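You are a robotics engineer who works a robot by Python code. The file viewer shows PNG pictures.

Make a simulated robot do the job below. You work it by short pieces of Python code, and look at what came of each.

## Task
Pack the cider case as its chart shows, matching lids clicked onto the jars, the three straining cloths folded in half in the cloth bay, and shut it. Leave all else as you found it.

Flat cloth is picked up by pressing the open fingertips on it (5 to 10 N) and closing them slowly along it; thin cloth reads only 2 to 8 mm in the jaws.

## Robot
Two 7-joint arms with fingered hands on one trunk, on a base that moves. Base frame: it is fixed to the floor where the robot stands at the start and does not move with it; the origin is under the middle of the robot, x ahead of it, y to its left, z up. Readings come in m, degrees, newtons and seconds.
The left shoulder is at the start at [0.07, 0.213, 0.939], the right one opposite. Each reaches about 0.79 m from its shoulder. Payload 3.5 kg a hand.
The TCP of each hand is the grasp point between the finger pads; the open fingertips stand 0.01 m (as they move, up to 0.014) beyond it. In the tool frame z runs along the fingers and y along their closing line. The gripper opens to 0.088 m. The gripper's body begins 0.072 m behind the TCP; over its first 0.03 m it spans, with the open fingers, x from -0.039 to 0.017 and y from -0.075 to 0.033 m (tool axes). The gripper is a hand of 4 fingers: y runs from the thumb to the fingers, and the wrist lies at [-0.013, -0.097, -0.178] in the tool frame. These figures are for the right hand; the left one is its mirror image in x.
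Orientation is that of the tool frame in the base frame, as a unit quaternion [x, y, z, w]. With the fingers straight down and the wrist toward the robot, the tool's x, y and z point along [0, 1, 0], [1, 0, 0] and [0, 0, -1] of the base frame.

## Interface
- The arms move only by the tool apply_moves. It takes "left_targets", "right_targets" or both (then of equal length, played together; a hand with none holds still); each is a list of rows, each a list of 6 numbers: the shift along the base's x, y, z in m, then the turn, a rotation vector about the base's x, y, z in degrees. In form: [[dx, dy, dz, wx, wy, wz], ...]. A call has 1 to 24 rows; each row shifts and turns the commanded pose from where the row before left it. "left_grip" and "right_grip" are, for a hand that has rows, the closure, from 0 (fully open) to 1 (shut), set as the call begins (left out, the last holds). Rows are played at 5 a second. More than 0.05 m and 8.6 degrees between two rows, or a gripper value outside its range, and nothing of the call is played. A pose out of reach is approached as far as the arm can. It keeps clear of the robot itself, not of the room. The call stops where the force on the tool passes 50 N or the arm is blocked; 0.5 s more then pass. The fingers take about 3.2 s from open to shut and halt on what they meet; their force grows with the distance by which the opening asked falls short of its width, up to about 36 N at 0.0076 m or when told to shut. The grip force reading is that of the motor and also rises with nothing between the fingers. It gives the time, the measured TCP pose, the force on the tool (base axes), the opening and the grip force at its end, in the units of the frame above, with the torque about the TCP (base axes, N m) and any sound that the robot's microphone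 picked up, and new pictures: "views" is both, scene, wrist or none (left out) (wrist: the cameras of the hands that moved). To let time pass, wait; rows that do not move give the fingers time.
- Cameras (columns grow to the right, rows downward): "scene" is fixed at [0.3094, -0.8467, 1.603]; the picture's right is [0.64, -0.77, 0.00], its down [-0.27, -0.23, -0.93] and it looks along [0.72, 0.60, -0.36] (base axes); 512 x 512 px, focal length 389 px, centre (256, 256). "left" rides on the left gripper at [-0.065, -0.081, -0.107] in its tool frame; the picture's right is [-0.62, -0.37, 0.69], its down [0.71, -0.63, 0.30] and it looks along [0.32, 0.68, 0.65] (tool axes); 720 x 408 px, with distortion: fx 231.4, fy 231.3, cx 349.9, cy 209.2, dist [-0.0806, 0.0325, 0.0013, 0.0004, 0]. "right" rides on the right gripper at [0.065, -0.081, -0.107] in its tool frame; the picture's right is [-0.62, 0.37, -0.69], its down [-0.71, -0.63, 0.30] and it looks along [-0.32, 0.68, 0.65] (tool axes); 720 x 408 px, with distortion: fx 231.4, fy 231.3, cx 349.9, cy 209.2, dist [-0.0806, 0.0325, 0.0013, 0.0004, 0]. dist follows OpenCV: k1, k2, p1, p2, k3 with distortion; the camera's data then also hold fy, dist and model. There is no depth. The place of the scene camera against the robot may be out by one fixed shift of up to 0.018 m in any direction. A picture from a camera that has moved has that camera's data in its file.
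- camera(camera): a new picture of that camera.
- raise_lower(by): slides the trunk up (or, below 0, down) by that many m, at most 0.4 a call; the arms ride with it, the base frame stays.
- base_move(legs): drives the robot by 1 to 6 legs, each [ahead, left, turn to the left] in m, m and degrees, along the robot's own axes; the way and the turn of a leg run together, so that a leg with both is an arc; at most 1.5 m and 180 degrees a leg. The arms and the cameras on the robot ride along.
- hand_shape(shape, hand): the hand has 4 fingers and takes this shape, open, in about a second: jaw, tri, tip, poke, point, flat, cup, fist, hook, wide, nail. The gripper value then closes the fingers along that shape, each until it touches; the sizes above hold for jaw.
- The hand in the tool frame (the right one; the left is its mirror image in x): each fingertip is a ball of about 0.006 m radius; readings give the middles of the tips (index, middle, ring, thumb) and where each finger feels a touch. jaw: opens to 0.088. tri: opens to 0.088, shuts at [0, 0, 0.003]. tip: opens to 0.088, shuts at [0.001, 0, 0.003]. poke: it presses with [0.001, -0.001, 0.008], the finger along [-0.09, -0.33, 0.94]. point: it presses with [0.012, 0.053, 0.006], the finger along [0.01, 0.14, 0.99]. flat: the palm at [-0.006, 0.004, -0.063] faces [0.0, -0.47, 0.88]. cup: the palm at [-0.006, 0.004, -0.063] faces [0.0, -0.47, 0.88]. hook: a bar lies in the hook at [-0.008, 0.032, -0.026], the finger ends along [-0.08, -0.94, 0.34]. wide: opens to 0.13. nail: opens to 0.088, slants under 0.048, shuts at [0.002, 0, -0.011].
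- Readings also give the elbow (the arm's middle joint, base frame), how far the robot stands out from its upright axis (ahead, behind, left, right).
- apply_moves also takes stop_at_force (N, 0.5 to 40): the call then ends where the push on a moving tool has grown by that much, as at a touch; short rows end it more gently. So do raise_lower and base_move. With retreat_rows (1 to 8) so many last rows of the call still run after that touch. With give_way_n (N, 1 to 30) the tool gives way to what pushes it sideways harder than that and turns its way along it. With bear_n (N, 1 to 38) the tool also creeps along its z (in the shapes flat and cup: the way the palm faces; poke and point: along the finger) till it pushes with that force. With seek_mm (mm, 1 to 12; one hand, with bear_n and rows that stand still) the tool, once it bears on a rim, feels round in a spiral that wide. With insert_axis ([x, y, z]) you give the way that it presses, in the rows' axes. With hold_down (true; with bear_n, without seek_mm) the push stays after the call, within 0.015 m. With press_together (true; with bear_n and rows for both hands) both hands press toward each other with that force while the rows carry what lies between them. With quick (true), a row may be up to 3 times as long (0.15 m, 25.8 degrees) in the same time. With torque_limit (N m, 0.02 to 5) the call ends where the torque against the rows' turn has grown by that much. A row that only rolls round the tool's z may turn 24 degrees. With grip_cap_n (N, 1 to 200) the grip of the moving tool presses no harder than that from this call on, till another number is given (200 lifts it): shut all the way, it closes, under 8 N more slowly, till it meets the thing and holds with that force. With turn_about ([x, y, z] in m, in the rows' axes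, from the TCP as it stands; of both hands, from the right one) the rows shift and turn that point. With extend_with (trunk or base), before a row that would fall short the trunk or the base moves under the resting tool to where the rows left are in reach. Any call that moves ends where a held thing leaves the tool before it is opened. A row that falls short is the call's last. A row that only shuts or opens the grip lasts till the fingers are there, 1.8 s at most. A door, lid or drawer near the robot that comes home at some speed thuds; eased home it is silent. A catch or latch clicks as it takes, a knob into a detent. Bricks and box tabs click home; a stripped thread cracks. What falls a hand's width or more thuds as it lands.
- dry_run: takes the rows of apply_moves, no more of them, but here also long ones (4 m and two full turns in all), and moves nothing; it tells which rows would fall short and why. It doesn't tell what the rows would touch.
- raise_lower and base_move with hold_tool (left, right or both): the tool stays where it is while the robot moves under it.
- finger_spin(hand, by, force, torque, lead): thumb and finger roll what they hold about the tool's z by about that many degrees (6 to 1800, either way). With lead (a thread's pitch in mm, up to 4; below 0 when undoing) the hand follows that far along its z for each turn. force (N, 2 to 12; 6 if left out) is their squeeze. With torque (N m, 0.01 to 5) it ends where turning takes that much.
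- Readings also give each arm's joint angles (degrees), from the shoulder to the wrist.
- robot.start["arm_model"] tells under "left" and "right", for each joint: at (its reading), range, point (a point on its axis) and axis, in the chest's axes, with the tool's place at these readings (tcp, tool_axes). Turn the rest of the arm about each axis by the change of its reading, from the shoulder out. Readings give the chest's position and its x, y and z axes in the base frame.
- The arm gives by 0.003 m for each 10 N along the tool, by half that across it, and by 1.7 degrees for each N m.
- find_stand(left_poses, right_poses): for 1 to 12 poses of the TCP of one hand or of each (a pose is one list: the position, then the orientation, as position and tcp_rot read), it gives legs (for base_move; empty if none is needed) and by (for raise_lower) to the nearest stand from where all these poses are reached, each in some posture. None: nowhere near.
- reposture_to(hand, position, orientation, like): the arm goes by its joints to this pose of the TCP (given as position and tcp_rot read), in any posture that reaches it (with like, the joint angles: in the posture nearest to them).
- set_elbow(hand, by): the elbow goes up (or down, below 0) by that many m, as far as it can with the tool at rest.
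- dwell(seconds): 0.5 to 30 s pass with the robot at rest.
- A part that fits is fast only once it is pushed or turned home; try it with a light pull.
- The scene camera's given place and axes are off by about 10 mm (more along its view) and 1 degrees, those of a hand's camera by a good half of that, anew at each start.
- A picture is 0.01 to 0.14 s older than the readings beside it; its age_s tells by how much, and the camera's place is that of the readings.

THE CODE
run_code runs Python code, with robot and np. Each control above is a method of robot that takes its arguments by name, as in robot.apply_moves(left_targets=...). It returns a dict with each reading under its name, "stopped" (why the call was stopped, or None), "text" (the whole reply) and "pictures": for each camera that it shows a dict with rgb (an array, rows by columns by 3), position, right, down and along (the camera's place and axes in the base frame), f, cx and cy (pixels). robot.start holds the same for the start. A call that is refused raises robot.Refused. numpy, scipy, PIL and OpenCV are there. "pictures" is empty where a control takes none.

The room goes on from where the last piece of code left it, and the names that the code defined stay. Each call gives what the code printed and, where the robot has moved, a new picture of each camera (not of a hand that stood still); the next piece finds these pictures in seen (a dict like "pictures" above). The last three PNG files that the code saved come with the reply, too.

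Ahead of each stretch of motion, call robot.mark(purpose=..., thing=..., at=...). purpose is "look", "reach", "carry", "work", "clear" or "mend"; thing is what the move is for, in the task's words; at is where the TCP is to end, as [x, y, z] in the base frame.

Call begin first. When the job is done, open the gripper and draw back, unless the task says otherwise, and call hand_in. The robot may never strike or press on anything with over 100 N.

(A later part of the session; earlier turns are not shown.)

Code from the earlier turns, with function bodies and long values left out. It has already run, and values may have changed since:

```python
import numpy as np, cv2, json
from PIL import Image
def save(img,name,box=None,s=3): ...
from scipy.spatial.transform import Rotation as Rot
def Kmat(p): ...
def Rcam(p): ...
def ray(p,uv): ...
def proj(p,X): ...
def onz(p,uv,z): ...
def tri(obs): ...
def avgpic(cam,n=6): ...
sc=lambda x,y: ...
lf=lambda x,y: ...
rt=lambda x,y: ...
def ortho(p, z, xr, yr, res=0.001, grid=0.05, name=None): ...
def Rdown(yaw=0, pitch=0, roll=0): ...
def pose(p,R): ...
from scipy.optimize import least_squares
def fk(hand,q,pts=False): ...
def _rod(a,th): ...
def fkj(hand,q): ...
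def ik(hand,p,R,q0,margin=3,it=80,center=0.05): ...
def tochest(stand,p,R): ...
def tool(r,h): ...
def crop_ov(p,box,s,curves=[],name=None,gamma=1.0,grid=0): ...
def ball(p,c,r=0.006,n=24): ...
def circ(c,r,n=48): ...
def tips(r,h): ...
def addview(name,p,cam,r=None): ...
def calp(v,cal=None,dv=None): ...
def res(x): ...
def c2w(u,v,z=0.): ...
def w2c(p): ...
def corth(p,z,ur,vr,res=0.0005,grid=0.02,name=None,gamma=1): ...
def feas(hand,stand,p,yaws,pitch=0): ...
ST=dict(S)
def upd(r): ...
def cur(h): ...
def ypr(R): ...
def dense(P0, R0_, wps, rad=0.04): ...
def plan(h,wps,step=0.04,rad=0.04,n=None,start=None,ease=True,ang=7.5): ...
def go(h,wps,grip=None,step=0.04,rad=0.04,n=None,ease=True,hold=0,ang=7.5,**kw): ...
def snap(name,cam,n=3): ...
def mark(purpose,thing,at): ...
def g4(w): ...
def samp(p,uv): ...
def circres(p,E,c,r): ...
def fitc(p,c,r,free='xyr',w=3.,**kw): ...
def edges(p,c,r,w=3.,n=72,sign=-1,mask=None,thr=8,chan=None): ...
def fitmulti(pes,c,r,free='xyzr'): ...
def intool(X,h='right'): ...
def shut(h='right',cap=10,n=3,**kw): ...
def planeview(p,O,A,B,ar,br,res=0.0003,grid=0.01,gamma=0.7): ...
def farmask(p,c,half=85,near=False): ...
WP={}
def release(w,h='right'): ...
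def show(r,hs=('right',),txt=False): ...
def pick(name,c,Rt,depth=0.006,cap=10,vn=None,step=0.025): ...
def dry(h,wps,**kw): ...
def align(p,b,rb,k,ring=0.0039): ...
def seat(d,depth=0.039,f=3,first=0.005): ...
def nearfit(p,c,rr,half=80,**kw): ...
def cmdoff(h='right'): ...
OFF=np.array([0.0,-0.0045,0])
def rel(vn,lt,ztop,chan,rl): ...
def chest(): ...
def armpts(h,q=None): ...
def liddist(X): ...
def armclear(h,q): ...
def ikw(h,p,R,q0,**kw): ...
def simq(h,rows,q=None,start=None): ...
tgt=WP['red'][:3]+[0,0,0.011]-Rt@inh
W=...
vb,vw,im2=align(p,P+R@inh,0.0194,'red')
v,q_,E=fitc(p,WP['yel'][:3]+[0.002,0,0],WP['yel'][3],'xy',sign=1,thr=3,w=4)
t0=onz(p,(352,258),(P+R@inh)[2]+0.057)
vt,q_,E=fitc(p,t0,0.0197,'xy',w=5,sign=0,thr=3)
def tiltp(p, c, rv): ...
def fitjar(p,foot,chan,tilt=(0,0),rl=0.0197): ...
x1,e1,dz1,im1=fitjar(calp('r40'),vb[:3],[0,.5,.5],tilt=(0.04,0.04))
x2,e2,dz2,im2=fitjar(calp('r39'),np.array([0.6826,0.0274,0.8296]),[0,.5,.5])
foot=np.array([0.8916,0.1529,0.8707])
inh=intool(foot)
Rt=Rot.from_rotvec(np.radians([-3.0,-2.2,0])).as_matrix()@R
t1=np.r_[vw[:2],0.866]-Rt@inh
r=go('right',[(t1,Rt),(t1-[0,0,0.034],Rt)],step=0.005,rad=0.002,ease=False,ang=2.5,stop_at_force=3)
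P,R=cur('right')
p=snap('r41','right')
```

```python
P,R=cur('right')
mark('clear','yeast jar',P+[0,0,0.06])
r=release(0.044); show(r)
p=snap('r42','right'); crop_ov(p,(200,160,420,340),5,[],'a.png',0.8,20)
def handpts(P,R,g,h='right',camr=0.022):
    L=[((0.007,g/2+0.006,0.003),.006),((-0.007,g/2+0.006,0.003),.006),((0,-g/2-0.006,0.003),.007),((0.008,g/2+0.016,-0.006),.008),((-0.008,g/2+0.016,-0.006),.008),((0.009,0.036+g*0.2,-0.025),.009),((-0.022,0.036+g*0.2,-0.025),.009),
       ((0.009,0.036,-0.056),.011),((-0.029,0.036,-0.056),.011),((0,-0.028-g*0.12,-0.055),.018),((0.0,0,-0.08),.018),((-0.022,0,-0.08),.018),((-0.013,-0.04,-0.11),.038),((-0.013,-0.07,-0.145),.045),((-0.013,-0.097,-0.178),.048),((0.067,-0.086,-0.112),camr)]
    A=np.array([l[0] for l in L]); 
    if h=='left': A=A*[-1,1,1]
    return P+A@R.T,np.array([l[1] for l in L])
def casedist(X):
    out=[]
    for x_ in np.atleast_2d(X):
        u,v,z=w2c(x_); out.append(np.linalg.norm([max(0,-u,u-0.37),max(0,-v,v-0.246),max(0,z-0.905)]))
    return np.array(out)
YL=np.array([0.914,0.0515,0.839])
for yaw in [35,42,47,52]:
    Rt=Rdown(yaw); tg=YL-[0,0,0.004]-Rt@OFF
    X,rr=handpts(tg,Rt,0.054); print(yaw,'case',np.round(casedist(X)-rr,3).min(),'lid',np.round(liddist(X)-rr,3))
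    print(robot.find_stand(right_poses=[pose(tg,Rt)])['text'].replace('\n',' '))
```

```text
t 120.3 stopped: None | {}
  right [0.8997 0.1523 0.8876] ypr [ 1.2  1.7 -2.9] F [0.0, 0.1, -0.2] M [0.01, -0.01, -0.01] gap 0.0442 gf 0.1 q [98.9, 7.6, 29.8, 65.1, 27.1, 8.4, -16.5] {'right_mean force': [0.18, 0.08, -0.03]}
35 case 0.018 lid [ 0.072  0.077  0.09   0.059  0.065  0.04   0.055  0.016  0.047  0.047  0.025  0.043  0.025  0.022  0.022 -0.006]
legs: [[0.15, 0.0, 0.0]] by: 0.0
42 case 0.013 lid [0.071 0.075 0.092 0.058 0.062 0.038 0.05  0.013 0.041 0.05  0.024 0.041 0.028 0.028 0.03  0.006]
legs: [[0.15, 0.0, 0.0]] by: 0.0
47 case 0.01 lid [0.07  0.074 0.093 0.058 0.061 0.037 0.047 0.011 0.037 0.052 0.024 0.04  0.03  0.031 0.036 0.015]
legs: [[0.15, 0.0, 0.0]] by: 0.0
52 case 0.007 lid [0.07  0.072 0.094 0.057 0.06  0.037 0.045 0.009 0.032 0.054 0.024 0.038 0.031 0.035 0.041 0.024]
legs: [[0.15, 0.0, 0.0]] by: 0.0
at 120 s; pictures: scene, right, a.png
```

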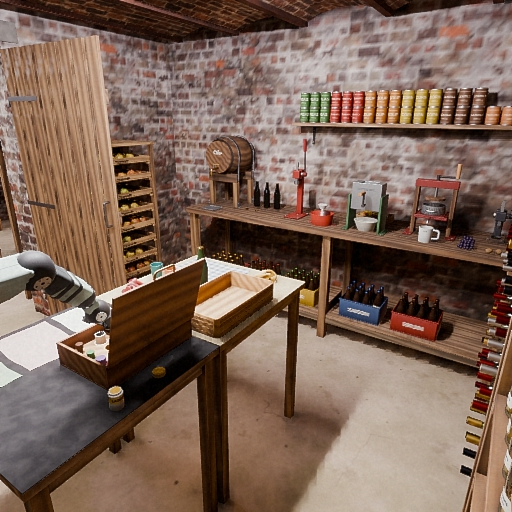

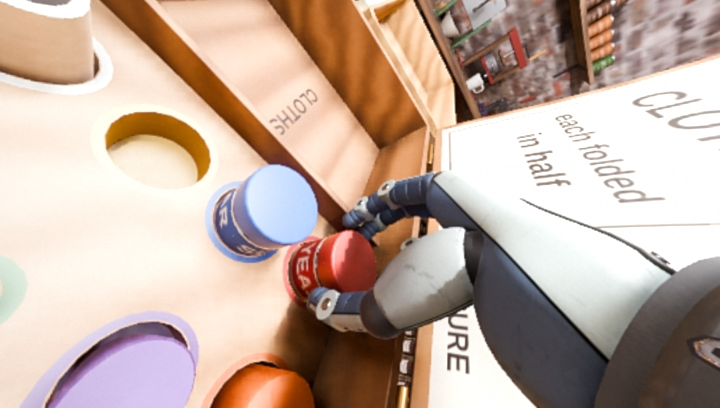

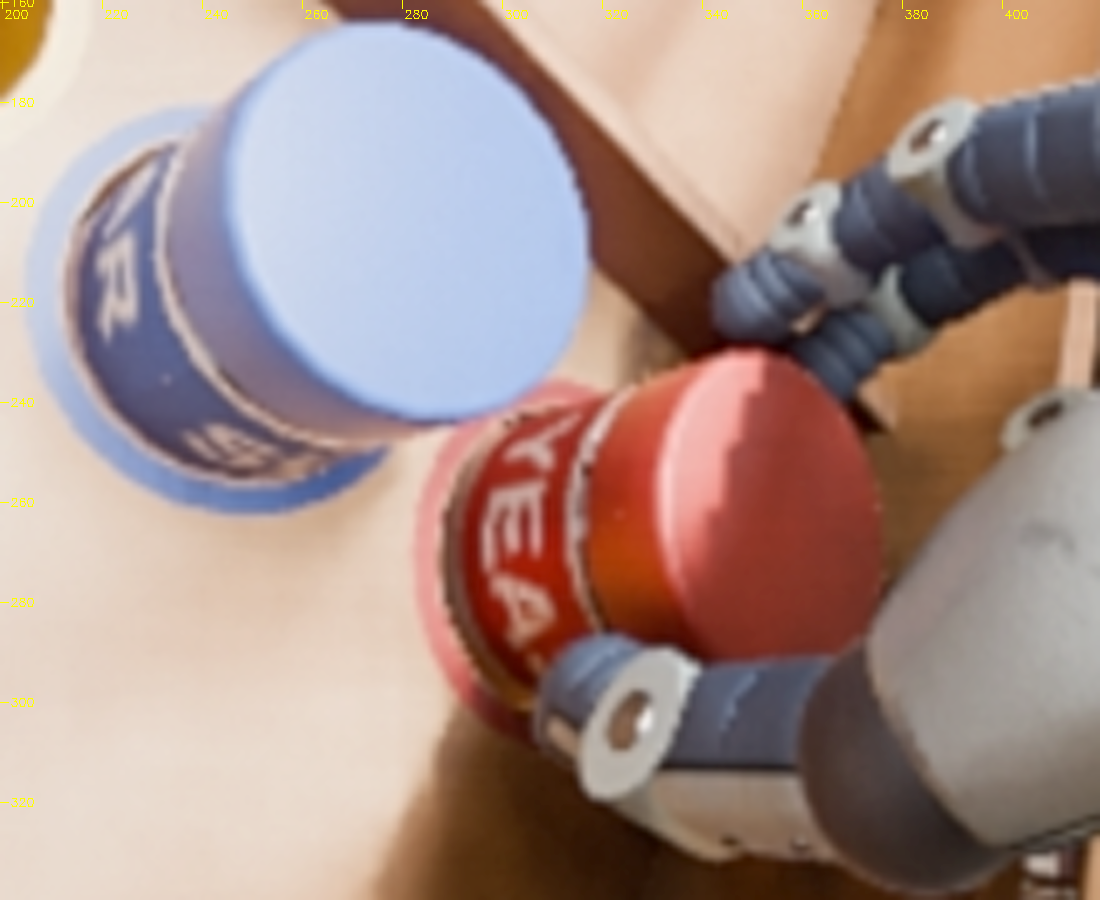

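```python
ST_save=dict(ST)
def setstand(dx=0,dy=0,dh=0,dz=0):
    c=np.array(ST_save['chest position']); A=np.array(ST_save['chest axes']).T
    ST['chest position']=(c+A@[dx,dy,0]+[0,0,dz]).tolist(); ST['chest axes']=(Rot.from_euler('z',dh,degrees=True).as_matrix()@A).T.tolist()
Rt=Rdown(47); tg=YL-[0,0,0.004]-Rt@OFF
for st in [(0,0,0,-0.1),(0,0,0,-0.16),(0,0,0,-0.22),(0.06,0,0,-0.1),(0.08,0,0,0),(0.08,0,0,-0.16)]:
    setstand(*st); print(st)
    for q0 in ([115,55,14,114,-3,12,-83],[110,20,0,60,0,0,-60],[80,50,50,60,20,-20,-100]):
        q,ep,er,js=ikw('right',tg,Rt,q0); print('   ',np.round(q),round(ep,3),armpts('right',q)[0][3],armclear('right',q))
ST.update(ST_save)
```

```text
(0, 0, 0, -0.1)
    [ 96.  26.  31.  46.  -1. -35. -68.] 0.0 [ 0.5997 -0.0417  1.1509] [0.185 0.148 0.113 0.085 0.069 0.074 0.074 0.077 0.08  0.083 0.083 0.079 0.075]
    [ 97.  23.  17.  45. -17. -34. -53.] 0.0 [ 0.6029 -0.0304  1.1531] [0.179 0.143 0.11  0.085 0.075 0.085 0.085 0.084 0.084 0.083 0.083 0.079 0.075]
    [ 90.  29.  57.  42.  25. -33. -93.] 0.0 [ 0.597  -0.0486  1.1321] [0.191 0.151 0.113 0.08  0.061 0.062 0.062 0.069 0.076 0.083 0.083 0.079 0.075]
(0, 0, 0, -0.16)
    [106.  28.  30.  53.   3. -36. -68.] 0.0 [ 0.5928 -0.0502  1.1353] [0.195 0.157 0.121 0.09  0.072 0.074 0.074 0.077 0.08  0.083 0.083 0.079 0.075]
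    [107.  24.  15.  52. -14. -36. -53.] 0.0 [ 0.5963 -0.0362  1.1412] [0.187 0.15  0.117 0.09  0.077 0.084 0.084 0.084 0.084 0.083 0.083 0.079 0.075]
    [ 98.  32.  57.  48.  32. -33. -93.] 0.0 [ 0.5924 -0.0598  1.1105] [0.2   0.16  0.121 0.086 0.064 0.062 0.062 0.069 0.076 0.083 0.083 0.079 0.075]
(0, 0, 0, -0.22)
    [113.  28.  29.  55.   7. -40. -67.] 0.0 [ 0.5835 -0.0524  1.1108] [0.206 0.166 0.129 0.095 0.073 0.072 0.072 0.076 0.08  0.083 0.083 0.079 0.075]
    [115.  24.  14.  55. -12. -40. -52.] 0.0 [ 0.5859 -0.0384  1.1183] [0.199 0.161 0.125 0.096 0.08  0.084 0.084 0.084 0.084 0.083 0.083 0.079 0.075]
    [106.  32.  57.  49.  38. -36. -93.] 0.0 [ 0.5876 -0.06    1.0834] [0.207 0.165 0.125 0.089 0.064 0.06  0.06  0.068 0.076 0.083 0.083 0.079 0.075]
(0.06, 0, 0, -0.1)
    [107.  35.  27.  73.   1. -21. -72.] 0.0 [ 0.6363 -0.0808  1.1971] [0.175 0.137 0.105 0.085 0.077 0.081 0.081 0.082 0.082 0.083 0.083 0.079 0.075]
    [110.  27.   9.  72. -17. -20. -58.] 0.0 [ 0.6469 -0.0497  1.2122] [0.157 0.119 0.089 0.074 0.075 0.087 0.087 0.086 0.085 0.083 0.083 0.079 0.075]
    [ 96.  44.  58.  71.  26. -18. -92.] 0.0 [ 0.6232 -0.1111  1.155 ] [0.197 0.159 0.125 0.098 0.081 0.077 0.077 0.079 0.081 0.083 0.083 0.079 0.075]
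(0.08, 0, 0, 0)
    [ 92.  34.  28.  66.  -7. -16. -74.] 0.0 [ 0.6644 -0.0701  1.2287] [0.16  0.122 0.09  0.074 0.075 0.083 0.083 0.083 0.083 0.083 0.083 0.079 0.075]
    [ 94.  26.  11.  64. -22. -14. -60.] 0.0 [ 0.6761 -0.0423  1.2381] [0.144 0.106 0.075 0.064 0.074 0.089 0.089 0.087 0.085 0.083 0.083 0.079 0.075]
    [ 82.  42.  58.  65.  15. -15. -95.] 0.0 [ 0.6446 -0.0989  1.1975] [0.179 0.141 0.108 0.087 0.079 0.079 0.079 0.08  0.082 0.083 0.083 0.079 0.075]
(0.08, 0, 0, -0.16)
    [120.  39.  24.  84.   6. -21. -72.] 0.0 [ 0.6314 -0.0975  1.1842] [0.185 0.148 0.116 0.093 0.081 0.081 0.081 0.082 0.083 0.083 0.083 0.079 0.075]
    [124.  28.   6.  84. -14. -20. -59.] 0.0 [ 0.6427 -0.0582  1.2074] [0.162 0.125 0.095 0.078 0.077 0.086 0.086 0.085 0.084 0.083 0.083 0.079 0.075]
    [106.  50.  58.  81.  34. -16. -90.] 0.0 [ 0.6221 -0.1325  1.1289] [0.213 0.175 0.139 0.109 0.088 0.079 0.079 0.08  0.082 0.083 0.083 0.079 0.075]
at 120 s; pictures: none, as the robot has not moved
```

```python
def check(h,W,g,**kw):
    m=[]
    for q,ep,P_,R_ in simq(h,plan(h,W,**kw)):
        X,rr=handpts(P_,R_,g,h); m.append((ep,armclear(h,q).min(),(liddist(X)-rr).min(),(casedist(X)-rr).min()))
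    m=np.array(m); print('ikerr %.3f arm-lid axis'%m[:,0].max(),np.round(m[:,1],3),'\n hand-lid',np.round(m[:,2],3),'\n hand-case',np.round(m[:,3],3)); return m
P,R=cur('right')
W=[(P+[0,0.004,0.075],None),(c2w(-0.09,0.06,0.98),Rdown(12)),(c2w(-0.11,-0.10,1.0),Rdown(40)),(c2w(0.04,-0.155,1.015),Rdown(47))]
m=check('right',W,0.054)
assert dry('right',W) and m[:,1].min()>0.06 and m[:,2].min()>0.0
mark('reach','yellow lid',c2w(0.04,-0.155,0.885))
r=go('right',W,grip=g4(0.055)); show(r); print(armclear('right',None))
p=snap('r43','right'); pl=snap('l43','left')
crop_ov(p,(200,100,440,320),5,[circ(YL,0.02)],'a.png',0.6,20)
crop_ov(pl,(480,0,720,170),5,[],'b.png',1,20);
```

```text
ikerr 0.000 arm-lid axis [0.082 0.095 0.099 0.099 0.109 0.129 0.157 0.169 0.16  0.156 0.16  0.152 0.13  0.118 0.119 0.125] 
 hand-lid [0.018 0.031 0.04  0.044 0.048 0.052 0.057 0.057 0.043 0.041 0.051 0.051 0.034 0.037 0.048 0.053] 
 hand-case [-0.006  0.032  0.05   0.053  0.057  0.061  0.068  0.087  0.095  0.106  0.122  0.132  0.133  0.143  0.154  0.16 ]
t 124.0 stopped: None | {}
  right [ 0.8256 -0.0563  1.015 ] ypr [46.8 -0.1 -0.3] F [-0.2, 0.2, -0.1] M [-0.02, -0.02, -0.02] gap 0.0518 gf 0.0 q [127.3, 49.2, 17.8, 80.3, 8.2, -31.5, -82.1] {}
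[0.367 0.327 0.288 0.252 0.218 0.189 0.189 0.175 0.163 0.154 0.154 0.137 0.124]
at 124 s; pictures: scene, right, a.png, b.png
```

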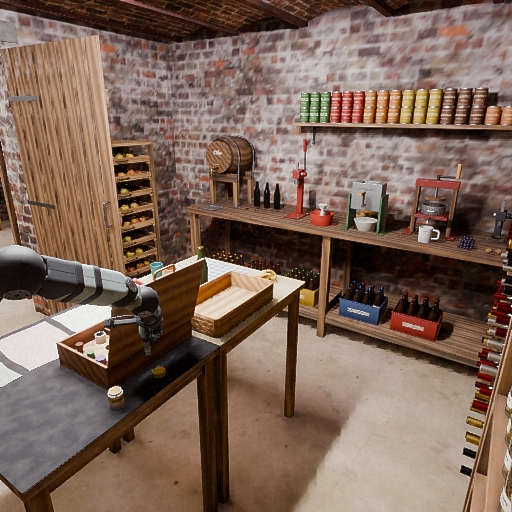

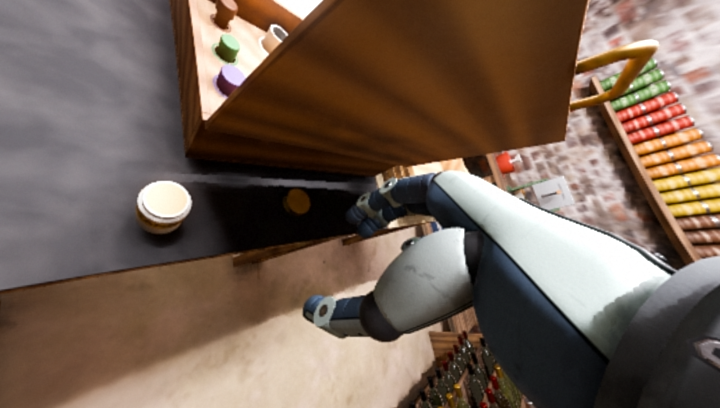

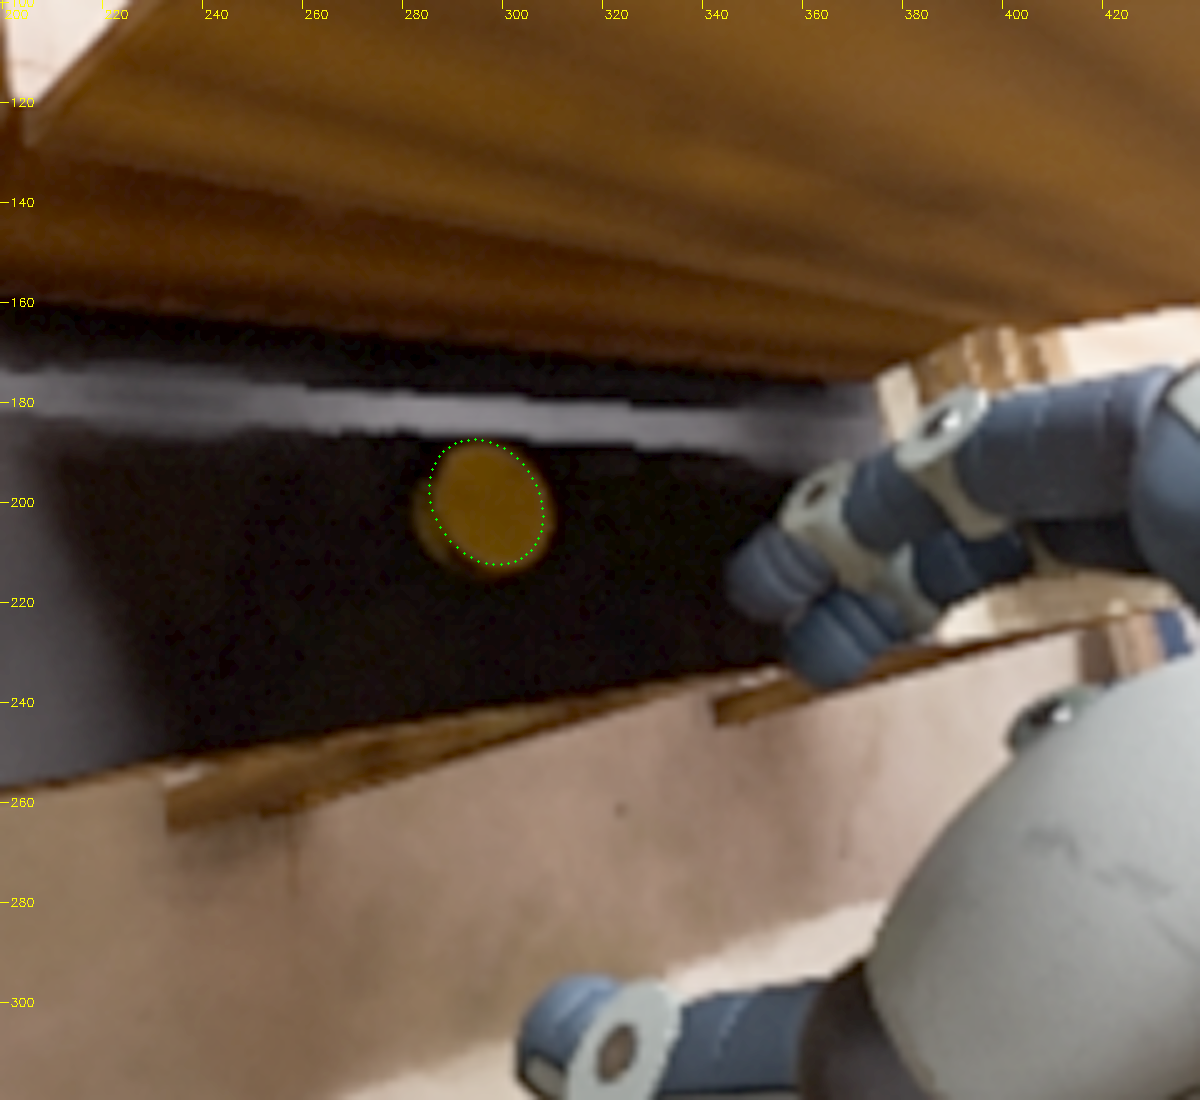

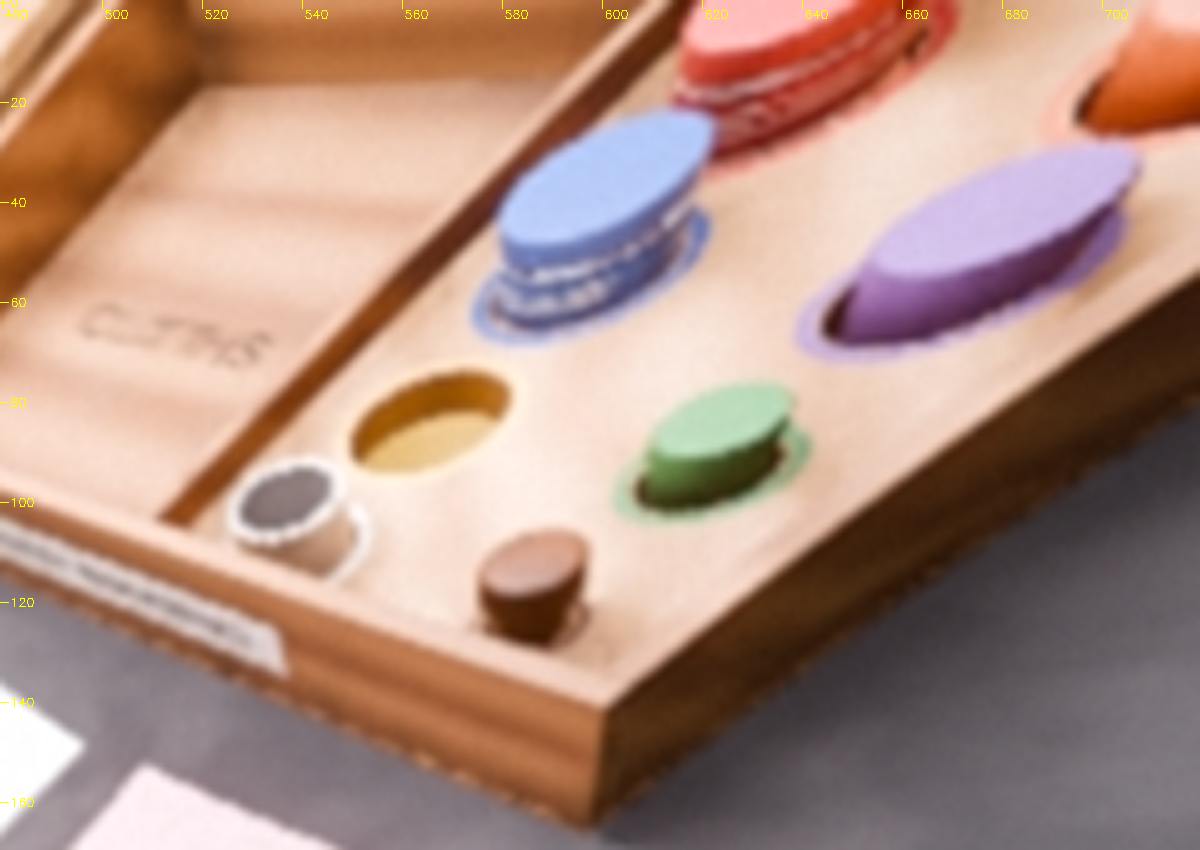

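```python
v0,q_,E0=fitc(p,YL+[0.002,-0.001,0],0.0198,'xy',w=3,thr=1.5,chan=[.6,.4,0],mask=farmask(p,YL,100)); print(v0,q_,w2c(v0))
print('wall foot',[w2c(onz(p,uv,0.827)) for uv in [(230,162.5),(300,169),(350,174)]])
r=upd(robot.raise_lower(by=-0.13)); show(r)
Rt=Rdown(47); tg=v0[:3]-Rt@OFF
pre=tg+c2w(-0.003,-0.01,0.035)-c2w(0,0,0)
W=[(pre,Rt)]
m=check('right',W+[(tg-[0,0,0.004],Rt)],0.054,step=0.02)
assert dry('right',W+[(tg-[0,0,0.004],Rt)]) and m[:,1].min()>0.058 and m[:,2].min()>0.004
mark('reach','yellow lid',tg)
r=go('right',W,step=0.03); show(r); print(armclear('right',None))
p=snap('r44','right',6)
v1,q_,E1=fitc(p,v0[:3],0.0198,'xy',w=6,thr=1.5,chan=[.6,.4,0],mask=farmask(p,YL,100)); print(v1,q_,w2c(v1))
crop_ov(p,(200,140,440,360),5,[circ(v1[:3],v1[3]),circ(v1[:3]-[0,0,0.012],v1[3])],'a.png',0.6,20);
```

```text
[0.917  0.0506 0.839  0.0198] (40, 0.12) [ 0.1438 -0.0601  0.839   0.0198]
wall foot [array([ 0.0534, -0.0018,  0.827 ]), array([0.1672, 0.    , 0.827 ]), array([0.2914, 0.002 , 0.827 ])]
t 126.1 stopped: None | {}
  right [ 0.8239 -0.0571  0.8858] ypr [46.7 -0.1 -0.4] F [0.0, 0.0, -0.1] M [0.01, 0.0, 0.01] gap 0.0518 gf 0.1 q [127.1, 50.0, 19.1, 80.5, 9.8, -31.1, -83.1] {}
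ikerr 0.000 arm-lid axis [0.15  0.138 0.127 0.116 0.102 0.089 0.078 0.07  0.069 0.069] 
 hand-lid [0.084 0.072 0.061 0.05  0.038 0.027 0.016 0.009 0.01  0.012] 
 hand-case [0.103 0.091 0.078 0.066 0.054 0.041 0.029 0.019 0.013 0.011]
t 127.8 stopped: None | {}
  right [0.9195 0.0446 0.8734] ypr [46.9  0.1  0. ] F [0.2, 0.2, 0.0] M [-0.02, 0.03, -0.01] gap 0.0518 gf 0.1 q [106.4, 29.3, 31.3, 52.5, 5.8, -37.7, -70.3] {}
[0.201 0.16  0.123 0.091 0.07  0.071 0.071 0.075 0.079 0.083 0.083 0.079 0.075]
[0.9177 0.0475 0.839  0.0198] (40, 0.16) [ 0.1441 -0.0632  0.839   0.0198]
at 128 s; pictures: scene, right, left, a.png
```

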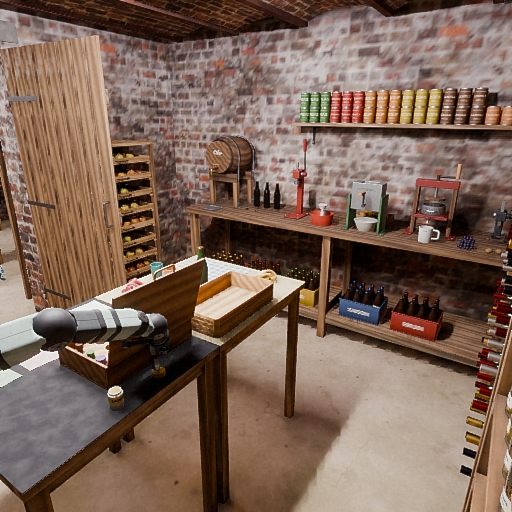

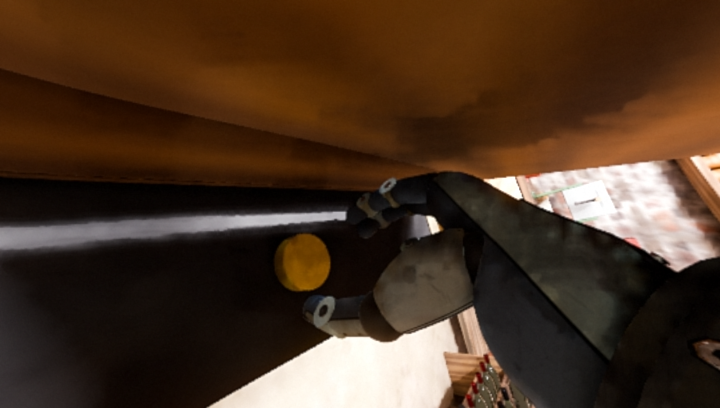

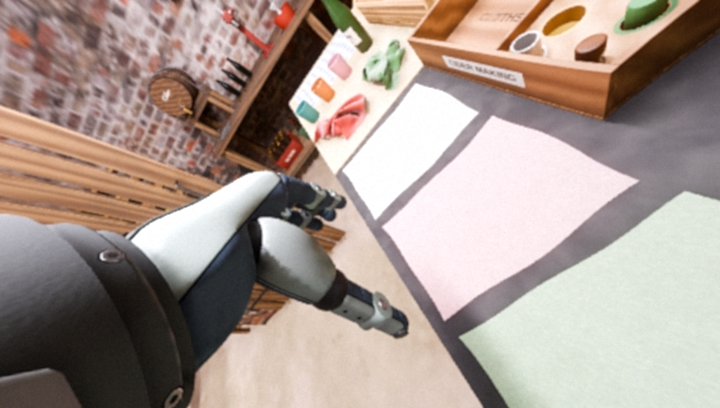

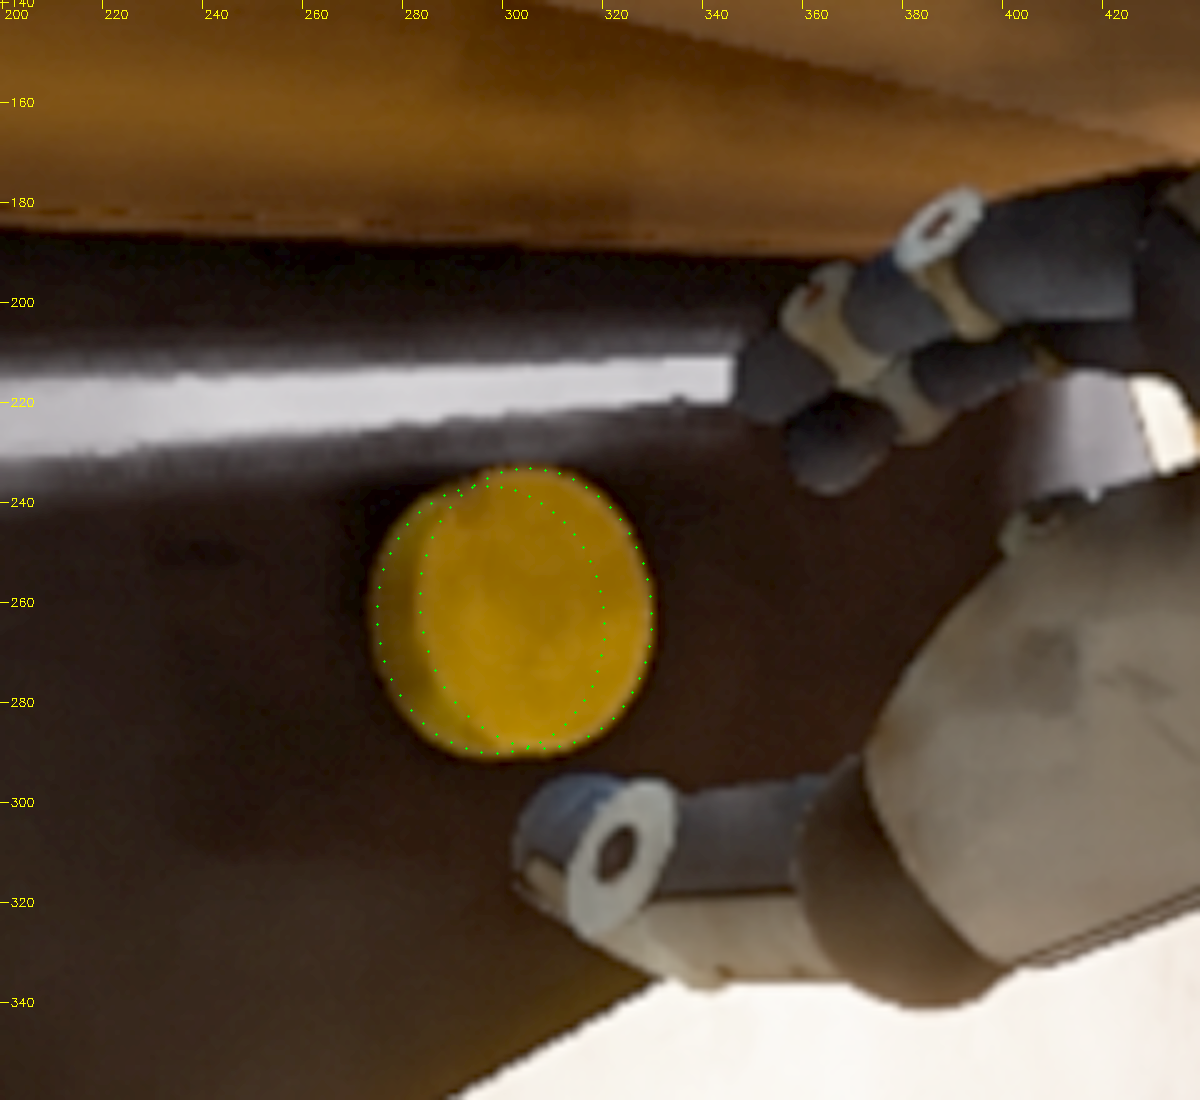

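```python
v1,q_,E1=fitc(p,v1[:3]+[-0.001,0,0.002],0.0198,'xy',w=3,thr=1.5,chan=[.6,.4,0],mask=farmask(p,YL,110)); print(v1,q_)
tgt=np.r_[v1[:2],0.837]-Rt@OFF
mark('reach','yellow lid',tgt)
r=go('right',[(tgt+[0,0,0.011],Rt)],step=0.015)
r=go('right',[(tgt,Rt)],step=0.003,ease=False,stop_at_force=1.5); show(r)
p=snap('r45','right',6)
v2,q_,E2=fitc(p,v1[:3],0.0198,'xy',w=5,thr=1.5,chan=[.6,.4,0],mask=farmask(p,YL,110)); print(v2,q_)
v,q_=fitmulti([(calp('r44'),E1),(p,E2)],v2[:3],v2[3]); print(v,q_,intool(v))
v3,q_=fitmulti([(calp('r44'),E1),(p,E2)],v2[:3],v2[3],'xyz'); print(v3,q_,intool(v3))
crop_ov(p,(260,180,420,340),6,[circ(v[:3],v[3]),circ(np.r_[v[:2],v[2]-0.012],v[3])]+[(ball(p,c),(255,0,0)) for c in tips(ST,'right')],'a.png',0.6,20);
```

```text
[0.9159 0.0473 0.841  0.0198] (44, 0.13)
t 130.0 stopped: None | {}
  right [0.9184 0.0505 0.8369] ypr [47.4  0.   0.3] F [0.1, 0.1, -0.2] M [0.01, 0.0, -0.01] gap 0.0518 gf 0.1 q [100.8, 28.1, 32.2, 49.6, 3.2, -36.4, -70.2] {}
[0.9148 0.0472 0.841  0.0198] (44, 0.26)
[0.9184 0.0476 0.8374 0.0203] 0.16 [-0.002  -0.0022 -0.0005]
[0.9172 0.0474 0.8391 0.0198] 0.27 [-0.0012 -0.0031 -0.0022]
at 130 s; pictures: scene, right, a.png
```

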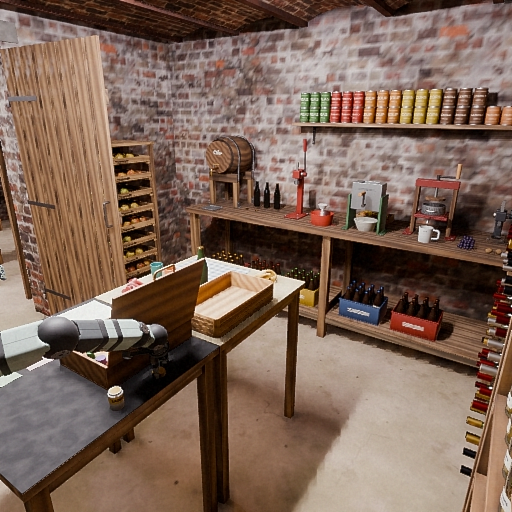

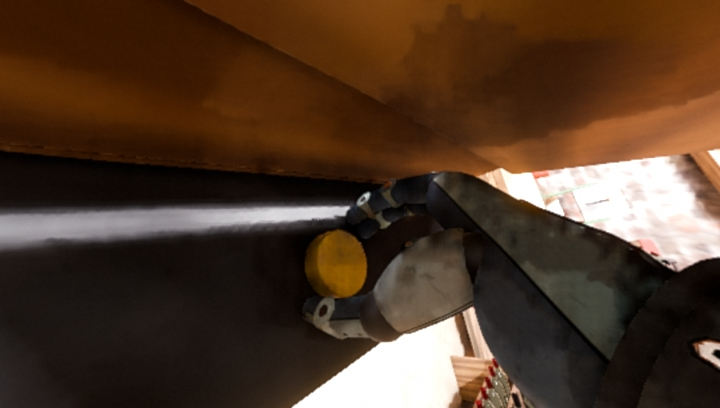

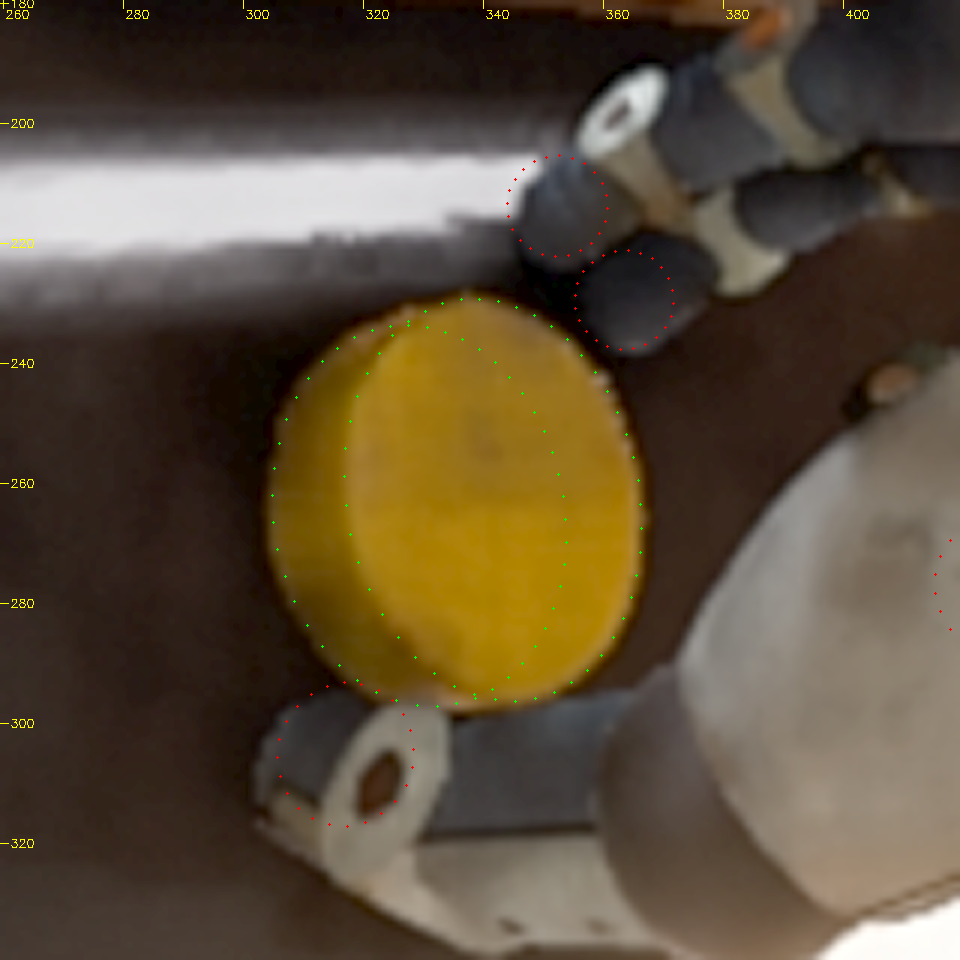

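```python
r=upd(robot.apply_moves(right_targets=[[0,0,-0.001,0,0,0]],right_grip=1.0,grip_cap_n=20))
r=shut(cap=20,n=1); show(r); print(ST['right_fingertips'])
p=snap('r46','right',6); P,R=cur('right')
vt,q_,E=fitc(p,P+R@[-0.0005,-0.004,-0.0036],0.02,'xy',w=4,thr=1.5,chan=[.6,.4,0],mask=farmask(p,YL,110)); print(vt,q_,intool(vt))
crop_ov(p,(260,180,420,340),6,[circ(vt[:3],vt[3]),circ(np.r_[vt[:2],vt[2]-0.012],vt[3])],'b.png',0.6,20)
lidt=intool(vt); Rl=R.copy()
vj43=fitc(calp('r43'),[0.747,0.02,0.882],0.0145,'xy',sign=1,w=5,chan=[0,0,1],thr=2); print(vj43[:2])
J=np.r_[vj43[0][:2],0.882]
tgt=J+[0,0,0.05]-Rl@lidt
W=[(P+c2w(-0.005,-0.012,0.035)-c2w(0,0,0),None),(c2w(0.05,-0.10,0.925),None),(c2w(-0.0,-0.088,0.932),None),(tgt,Rl)]
m=check('right',W,0.031,rad=0.02,step=0.03); print(dry('right',W,rad=0.02,step=0.03),w2c(tgt))
```

```text
t 131.9 stopped: None | {}
  right [0.9184 0.0514 0.8361] ypr [47.4  0.   0.3] F [-0.2, 0.0, -0.1] M [0.0, -0.02, -0.01] gap 0.0312 gf 19.9 q [100.8, 28.1, 32.2, 49.7, 3.1, -36.2, -70.2] {'right_mean force': [-0.05, -0.04, 0.04], 'right_touch': [[0.0062, 0.0189, 0.0031], [-0.0066, 0.0201, 0.0031], None, [0.0006, -0.0197, 0.0026]]}
[[0.0073, 0.0222, 0.0034], [-0.008, 0.0225, 0.0029], [-0.0204, -0.0062, -0.052], [0.0015, -0.0231, 0.0023]]
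[0.9169 0.0494 0.8397 0.02  ] (36, 0.13) [-0.0002 -0.0025 -0.0036]
(array([0.7489, 0.0183, 0.882 , 0.0145]), (72, 0.12))
ikerr 0.000 arm-lid axis [0.074 0.079 0.084 0.088 0.091 0.089 0.087 0.089 0.091] 
 hand-lid [ 0.012  0.014  0.018  0.021  0.024  0.022  0.015  0.003 -0.003] 
 hand-case [0.021 0.03  0.039 0.05  0.063 0.067 0.063 0.052 0.045]
True [-0.0252 -0.0702  0.9284]
at 132 s; pictures: scene, right, b.png
```

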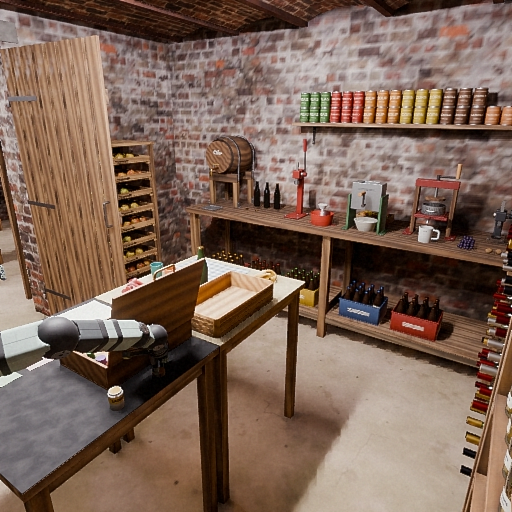

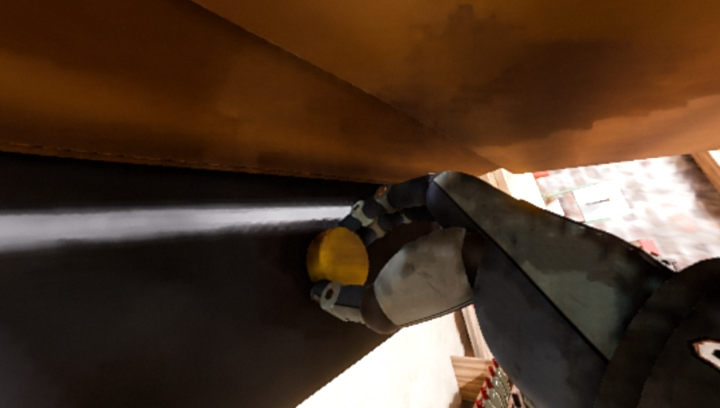

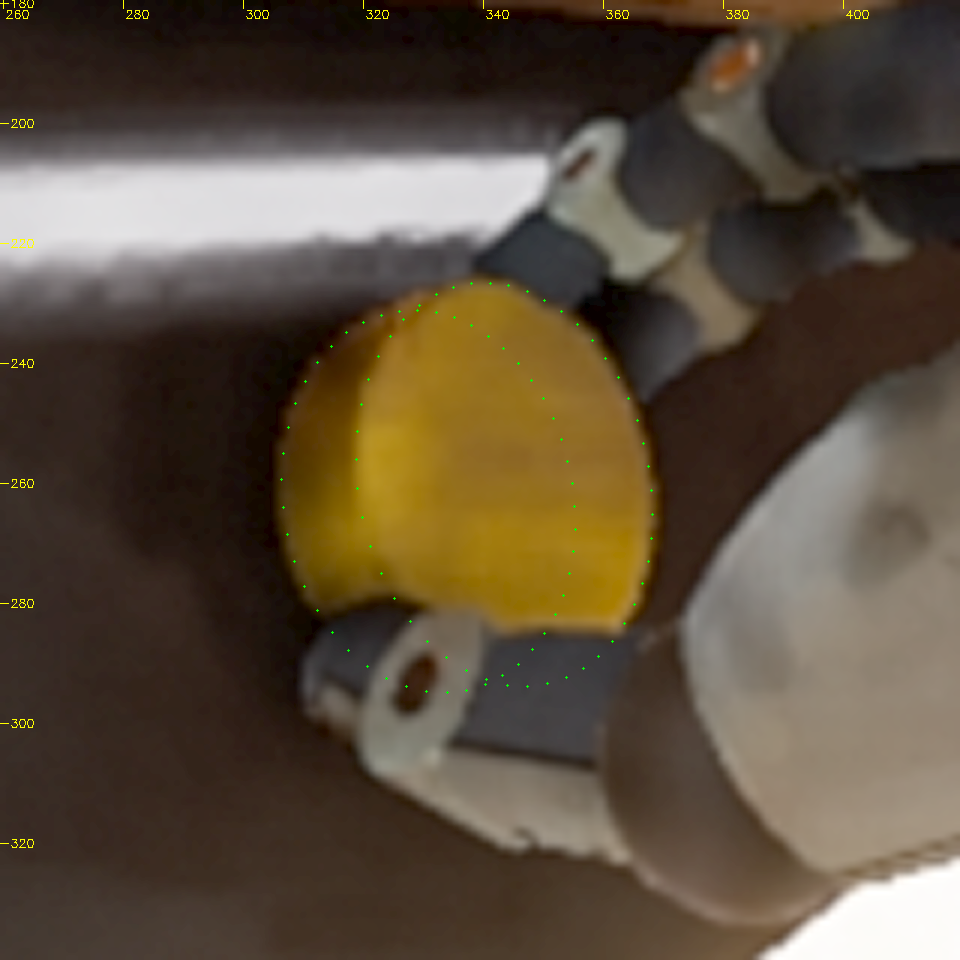

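```python
Rl=Rot.from_euler('z',-39,degrees=True).as_matrix()@R; Rm=Rot.from_euler('z',-12,degrees=True).as_matrix()@R
tgt=J+[0,0,0.05]-Rl@lidt
W=[(P+c2w(-0.005,-0.012,0.035)-c2w(0,0,0),None),(c2w(0.04,-0.10,0.922),Rm),(tgt,Rl)]
m=check('right',W,0.031,rad=0.02,step=0.03)
assert dry('right',W,rad=0.02,step=0.03) and m[:,2].min()>0.008
mark('carry','yellow lid',tgt-[0,0,0.05])
r=go('right',W,rad=0.02,step=0.03); show(r)
p=snap('r47','right'); P,R=cur('right')
vj,q_,Ej=fitc(p,J,0.0145,'xyr',sign=1,w=6,chan=[0,0,1],thr=3); print('jar',vj,q_)
vl,q_,El=fitc(p,P+R@lidt,0.0198,'xy',w=3,sign=0,thr=3); print('lid',vl,q_,intool(vl))
x1,e1,dz1,im=None,None,None,None
crop_ov(p,(240,210,400,330),7,[circ(vl[:3],vl[3]),circ(vl[:3]-[0,0,0.012],vl[3]),(circ(vj[:3],vj[3]),(0,0,255)),(circ(vj[:3],0.017),(0,0,255)),(circ(vj[:3]-[0,0,0.053],0.0192),(0,0,255))],'a.png',0.8,20);
```

```text
ikerr 0.000 arm-lid axis [0.074 0.078 0.081 0.083 0.084 0.082 0.077 0.079 0.087 0.093] 
 hand-lid [0.012 0.015 0.018 0.023 0.028 0.03  0.026 0.022 0.019 0.017] 
 hand-case [0.021 0.031 0.04  0.051 0.064 0.072 0.068 0.065 0.063 0.061]
t 135.0 stopped: None | {}
  right [0.7518 0.0195 0.9273] ypr [ 8.4 -0.1  0.1] F [-0.2, -0.2, -0.1] M [0.03, -0.01, 0.01] gap 0.0309 gf 20.0 q [146.0, 48.2, 22.6, 119.1, 35.4, 10.1, -34.6] {'right_touch': [[0.0066, 0.0187, 0.0028], [-0.0069, 0.02, 0.0028], None, [-0.0001, -0.0196, 0.0029]]}
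jar [0.7476 0.0214 0.882  0.0145] (56, 0.08)
lid [0.7493 0.0186 0.9309 0.0198] (60, 0.38) [-0.0006 -0.0026 -0.0036]
at 135 s; pictures: scene, right, a.png
```

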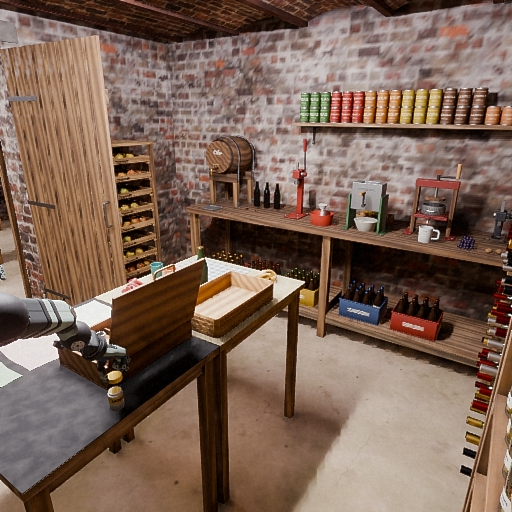

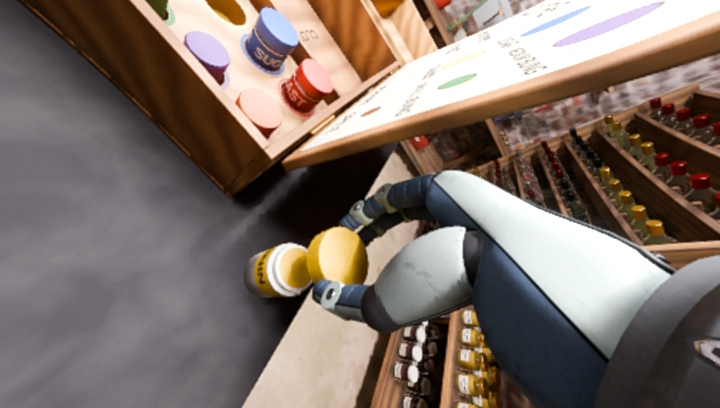

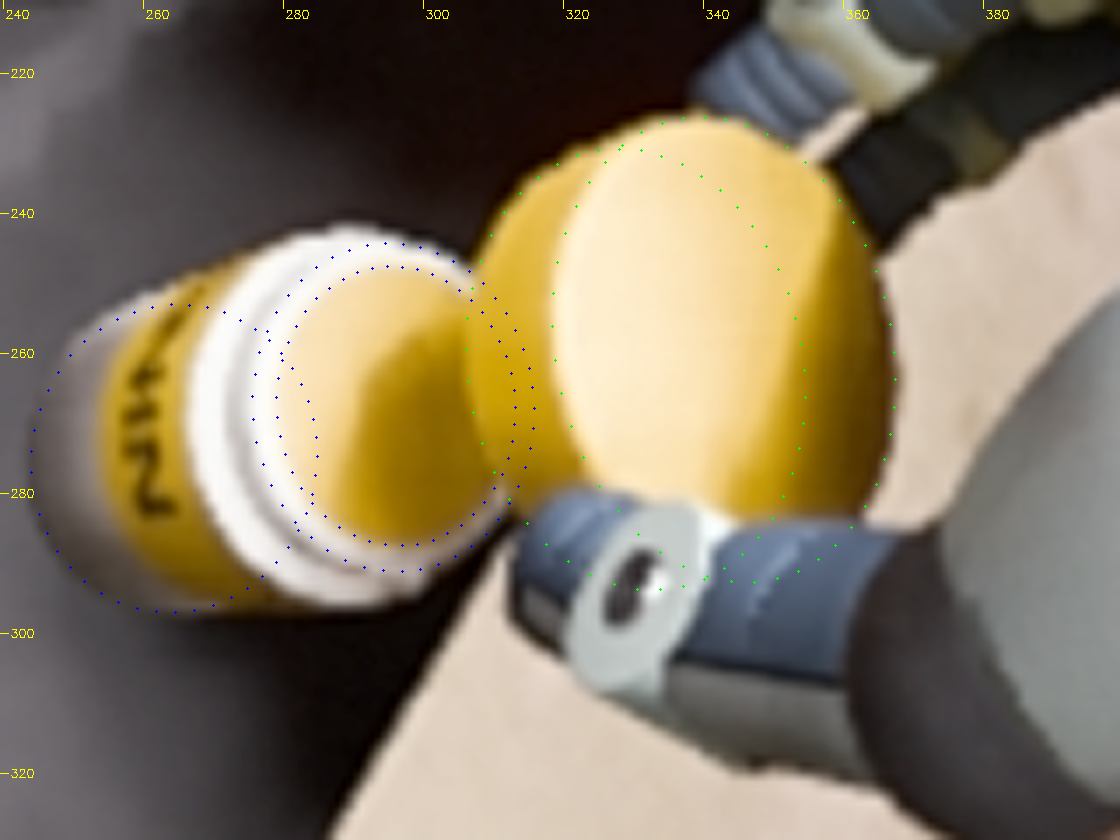

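```python
lidt=intool(vl)
vj,q_,Ej=fitc(p,np.r_[vj[:2],0.8825],0.0145,'xy',sign=1,w=3,chan=[0,0,1],thr=3)
tgt=np.r_[vj[:2],0.899]-R@lidt
r=go('right',[(tgt,Rl)],step=0.015)
p=snap('r48','right'); P,R=cur('right')
a,qa,Ea=nearfit(calp('r47'),vj[:3]+[0,0,-0.0115],0.0195,w=3,sign=-1,chan=[0,0,1]); b,qb,Eb=nearfit(p,vj[:3]+[0,0,-0.0115],0.0195,w=4,sign=-1,chan=[0,0,1])
print(vj,a,qa,b,qb,P+R@lidt)
d=vj[:2]+(b[:2]-a[:2])-(P+R@lidt)[:2]; co=cmdoff(); print(d,co); assert np.linalg.norm(d)<0.003
d=np.r_[d,0]
mark('work','yellow lid onto tannin jar',P-[0,0,0.013])
r=go('right',[(P+d+[0,0,-0.002],Rl),(P+d+[0,0,-0.018],Rl)],step=0.002,rad=0.001,ease=False,stop_at_force=4); show(r)
p=snap('r49','right'); P,R=cur('right'); print('lid bottom',P+R@lidt-[0,0,0.012])
crop_ov(p,(240,210,400,330),7,[circ(P+R@lidt,vl[3]),circ(P+R@lidt-[0,0,0.012],vl[3]),(circ(vj[:3]-[0,0,0.053],0.0192),(0,0,255))],'a.png',0.7,20);
```

```text
[0.7474 0.0215 0.8825 0.0145] [0.7482 0.0212 0.871  0.0195] (32, 0.19) [0.7483 0.021  0.871  0.0195] (30, 0.2) [0.7474 0.0204 0.901 ]
[0.0001 0.0009] [-0.0004  0.0003 -0.0006]
t 139.3 stopped: stopped in row 9 (right hand): the force on the tool changed by as much as was asked; the commanded pose now lies on the row's line, as far along as the tool got | {}
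  right [0.7501 0.0219 0.8853] ypr [ 8.4 -0.2  0.1] F [0.3, 0.2, 0.9] M [-0.01, 0.0, -0.01] gap 0.0312 gf 20.0 q [138.3, 48.5, 22.9, 118.7, 31.4, 16.1, -36.1] {'right_touch': [[0.0062, 0.0194, 0.0031], [-0.0059, 0.02, 0.0032], None, [0.0011, -0.02, 0.0033]]}
lid bottom [0.7477 0.021  0.8769]
at 139 s; pictures: scene, right, a.png
```

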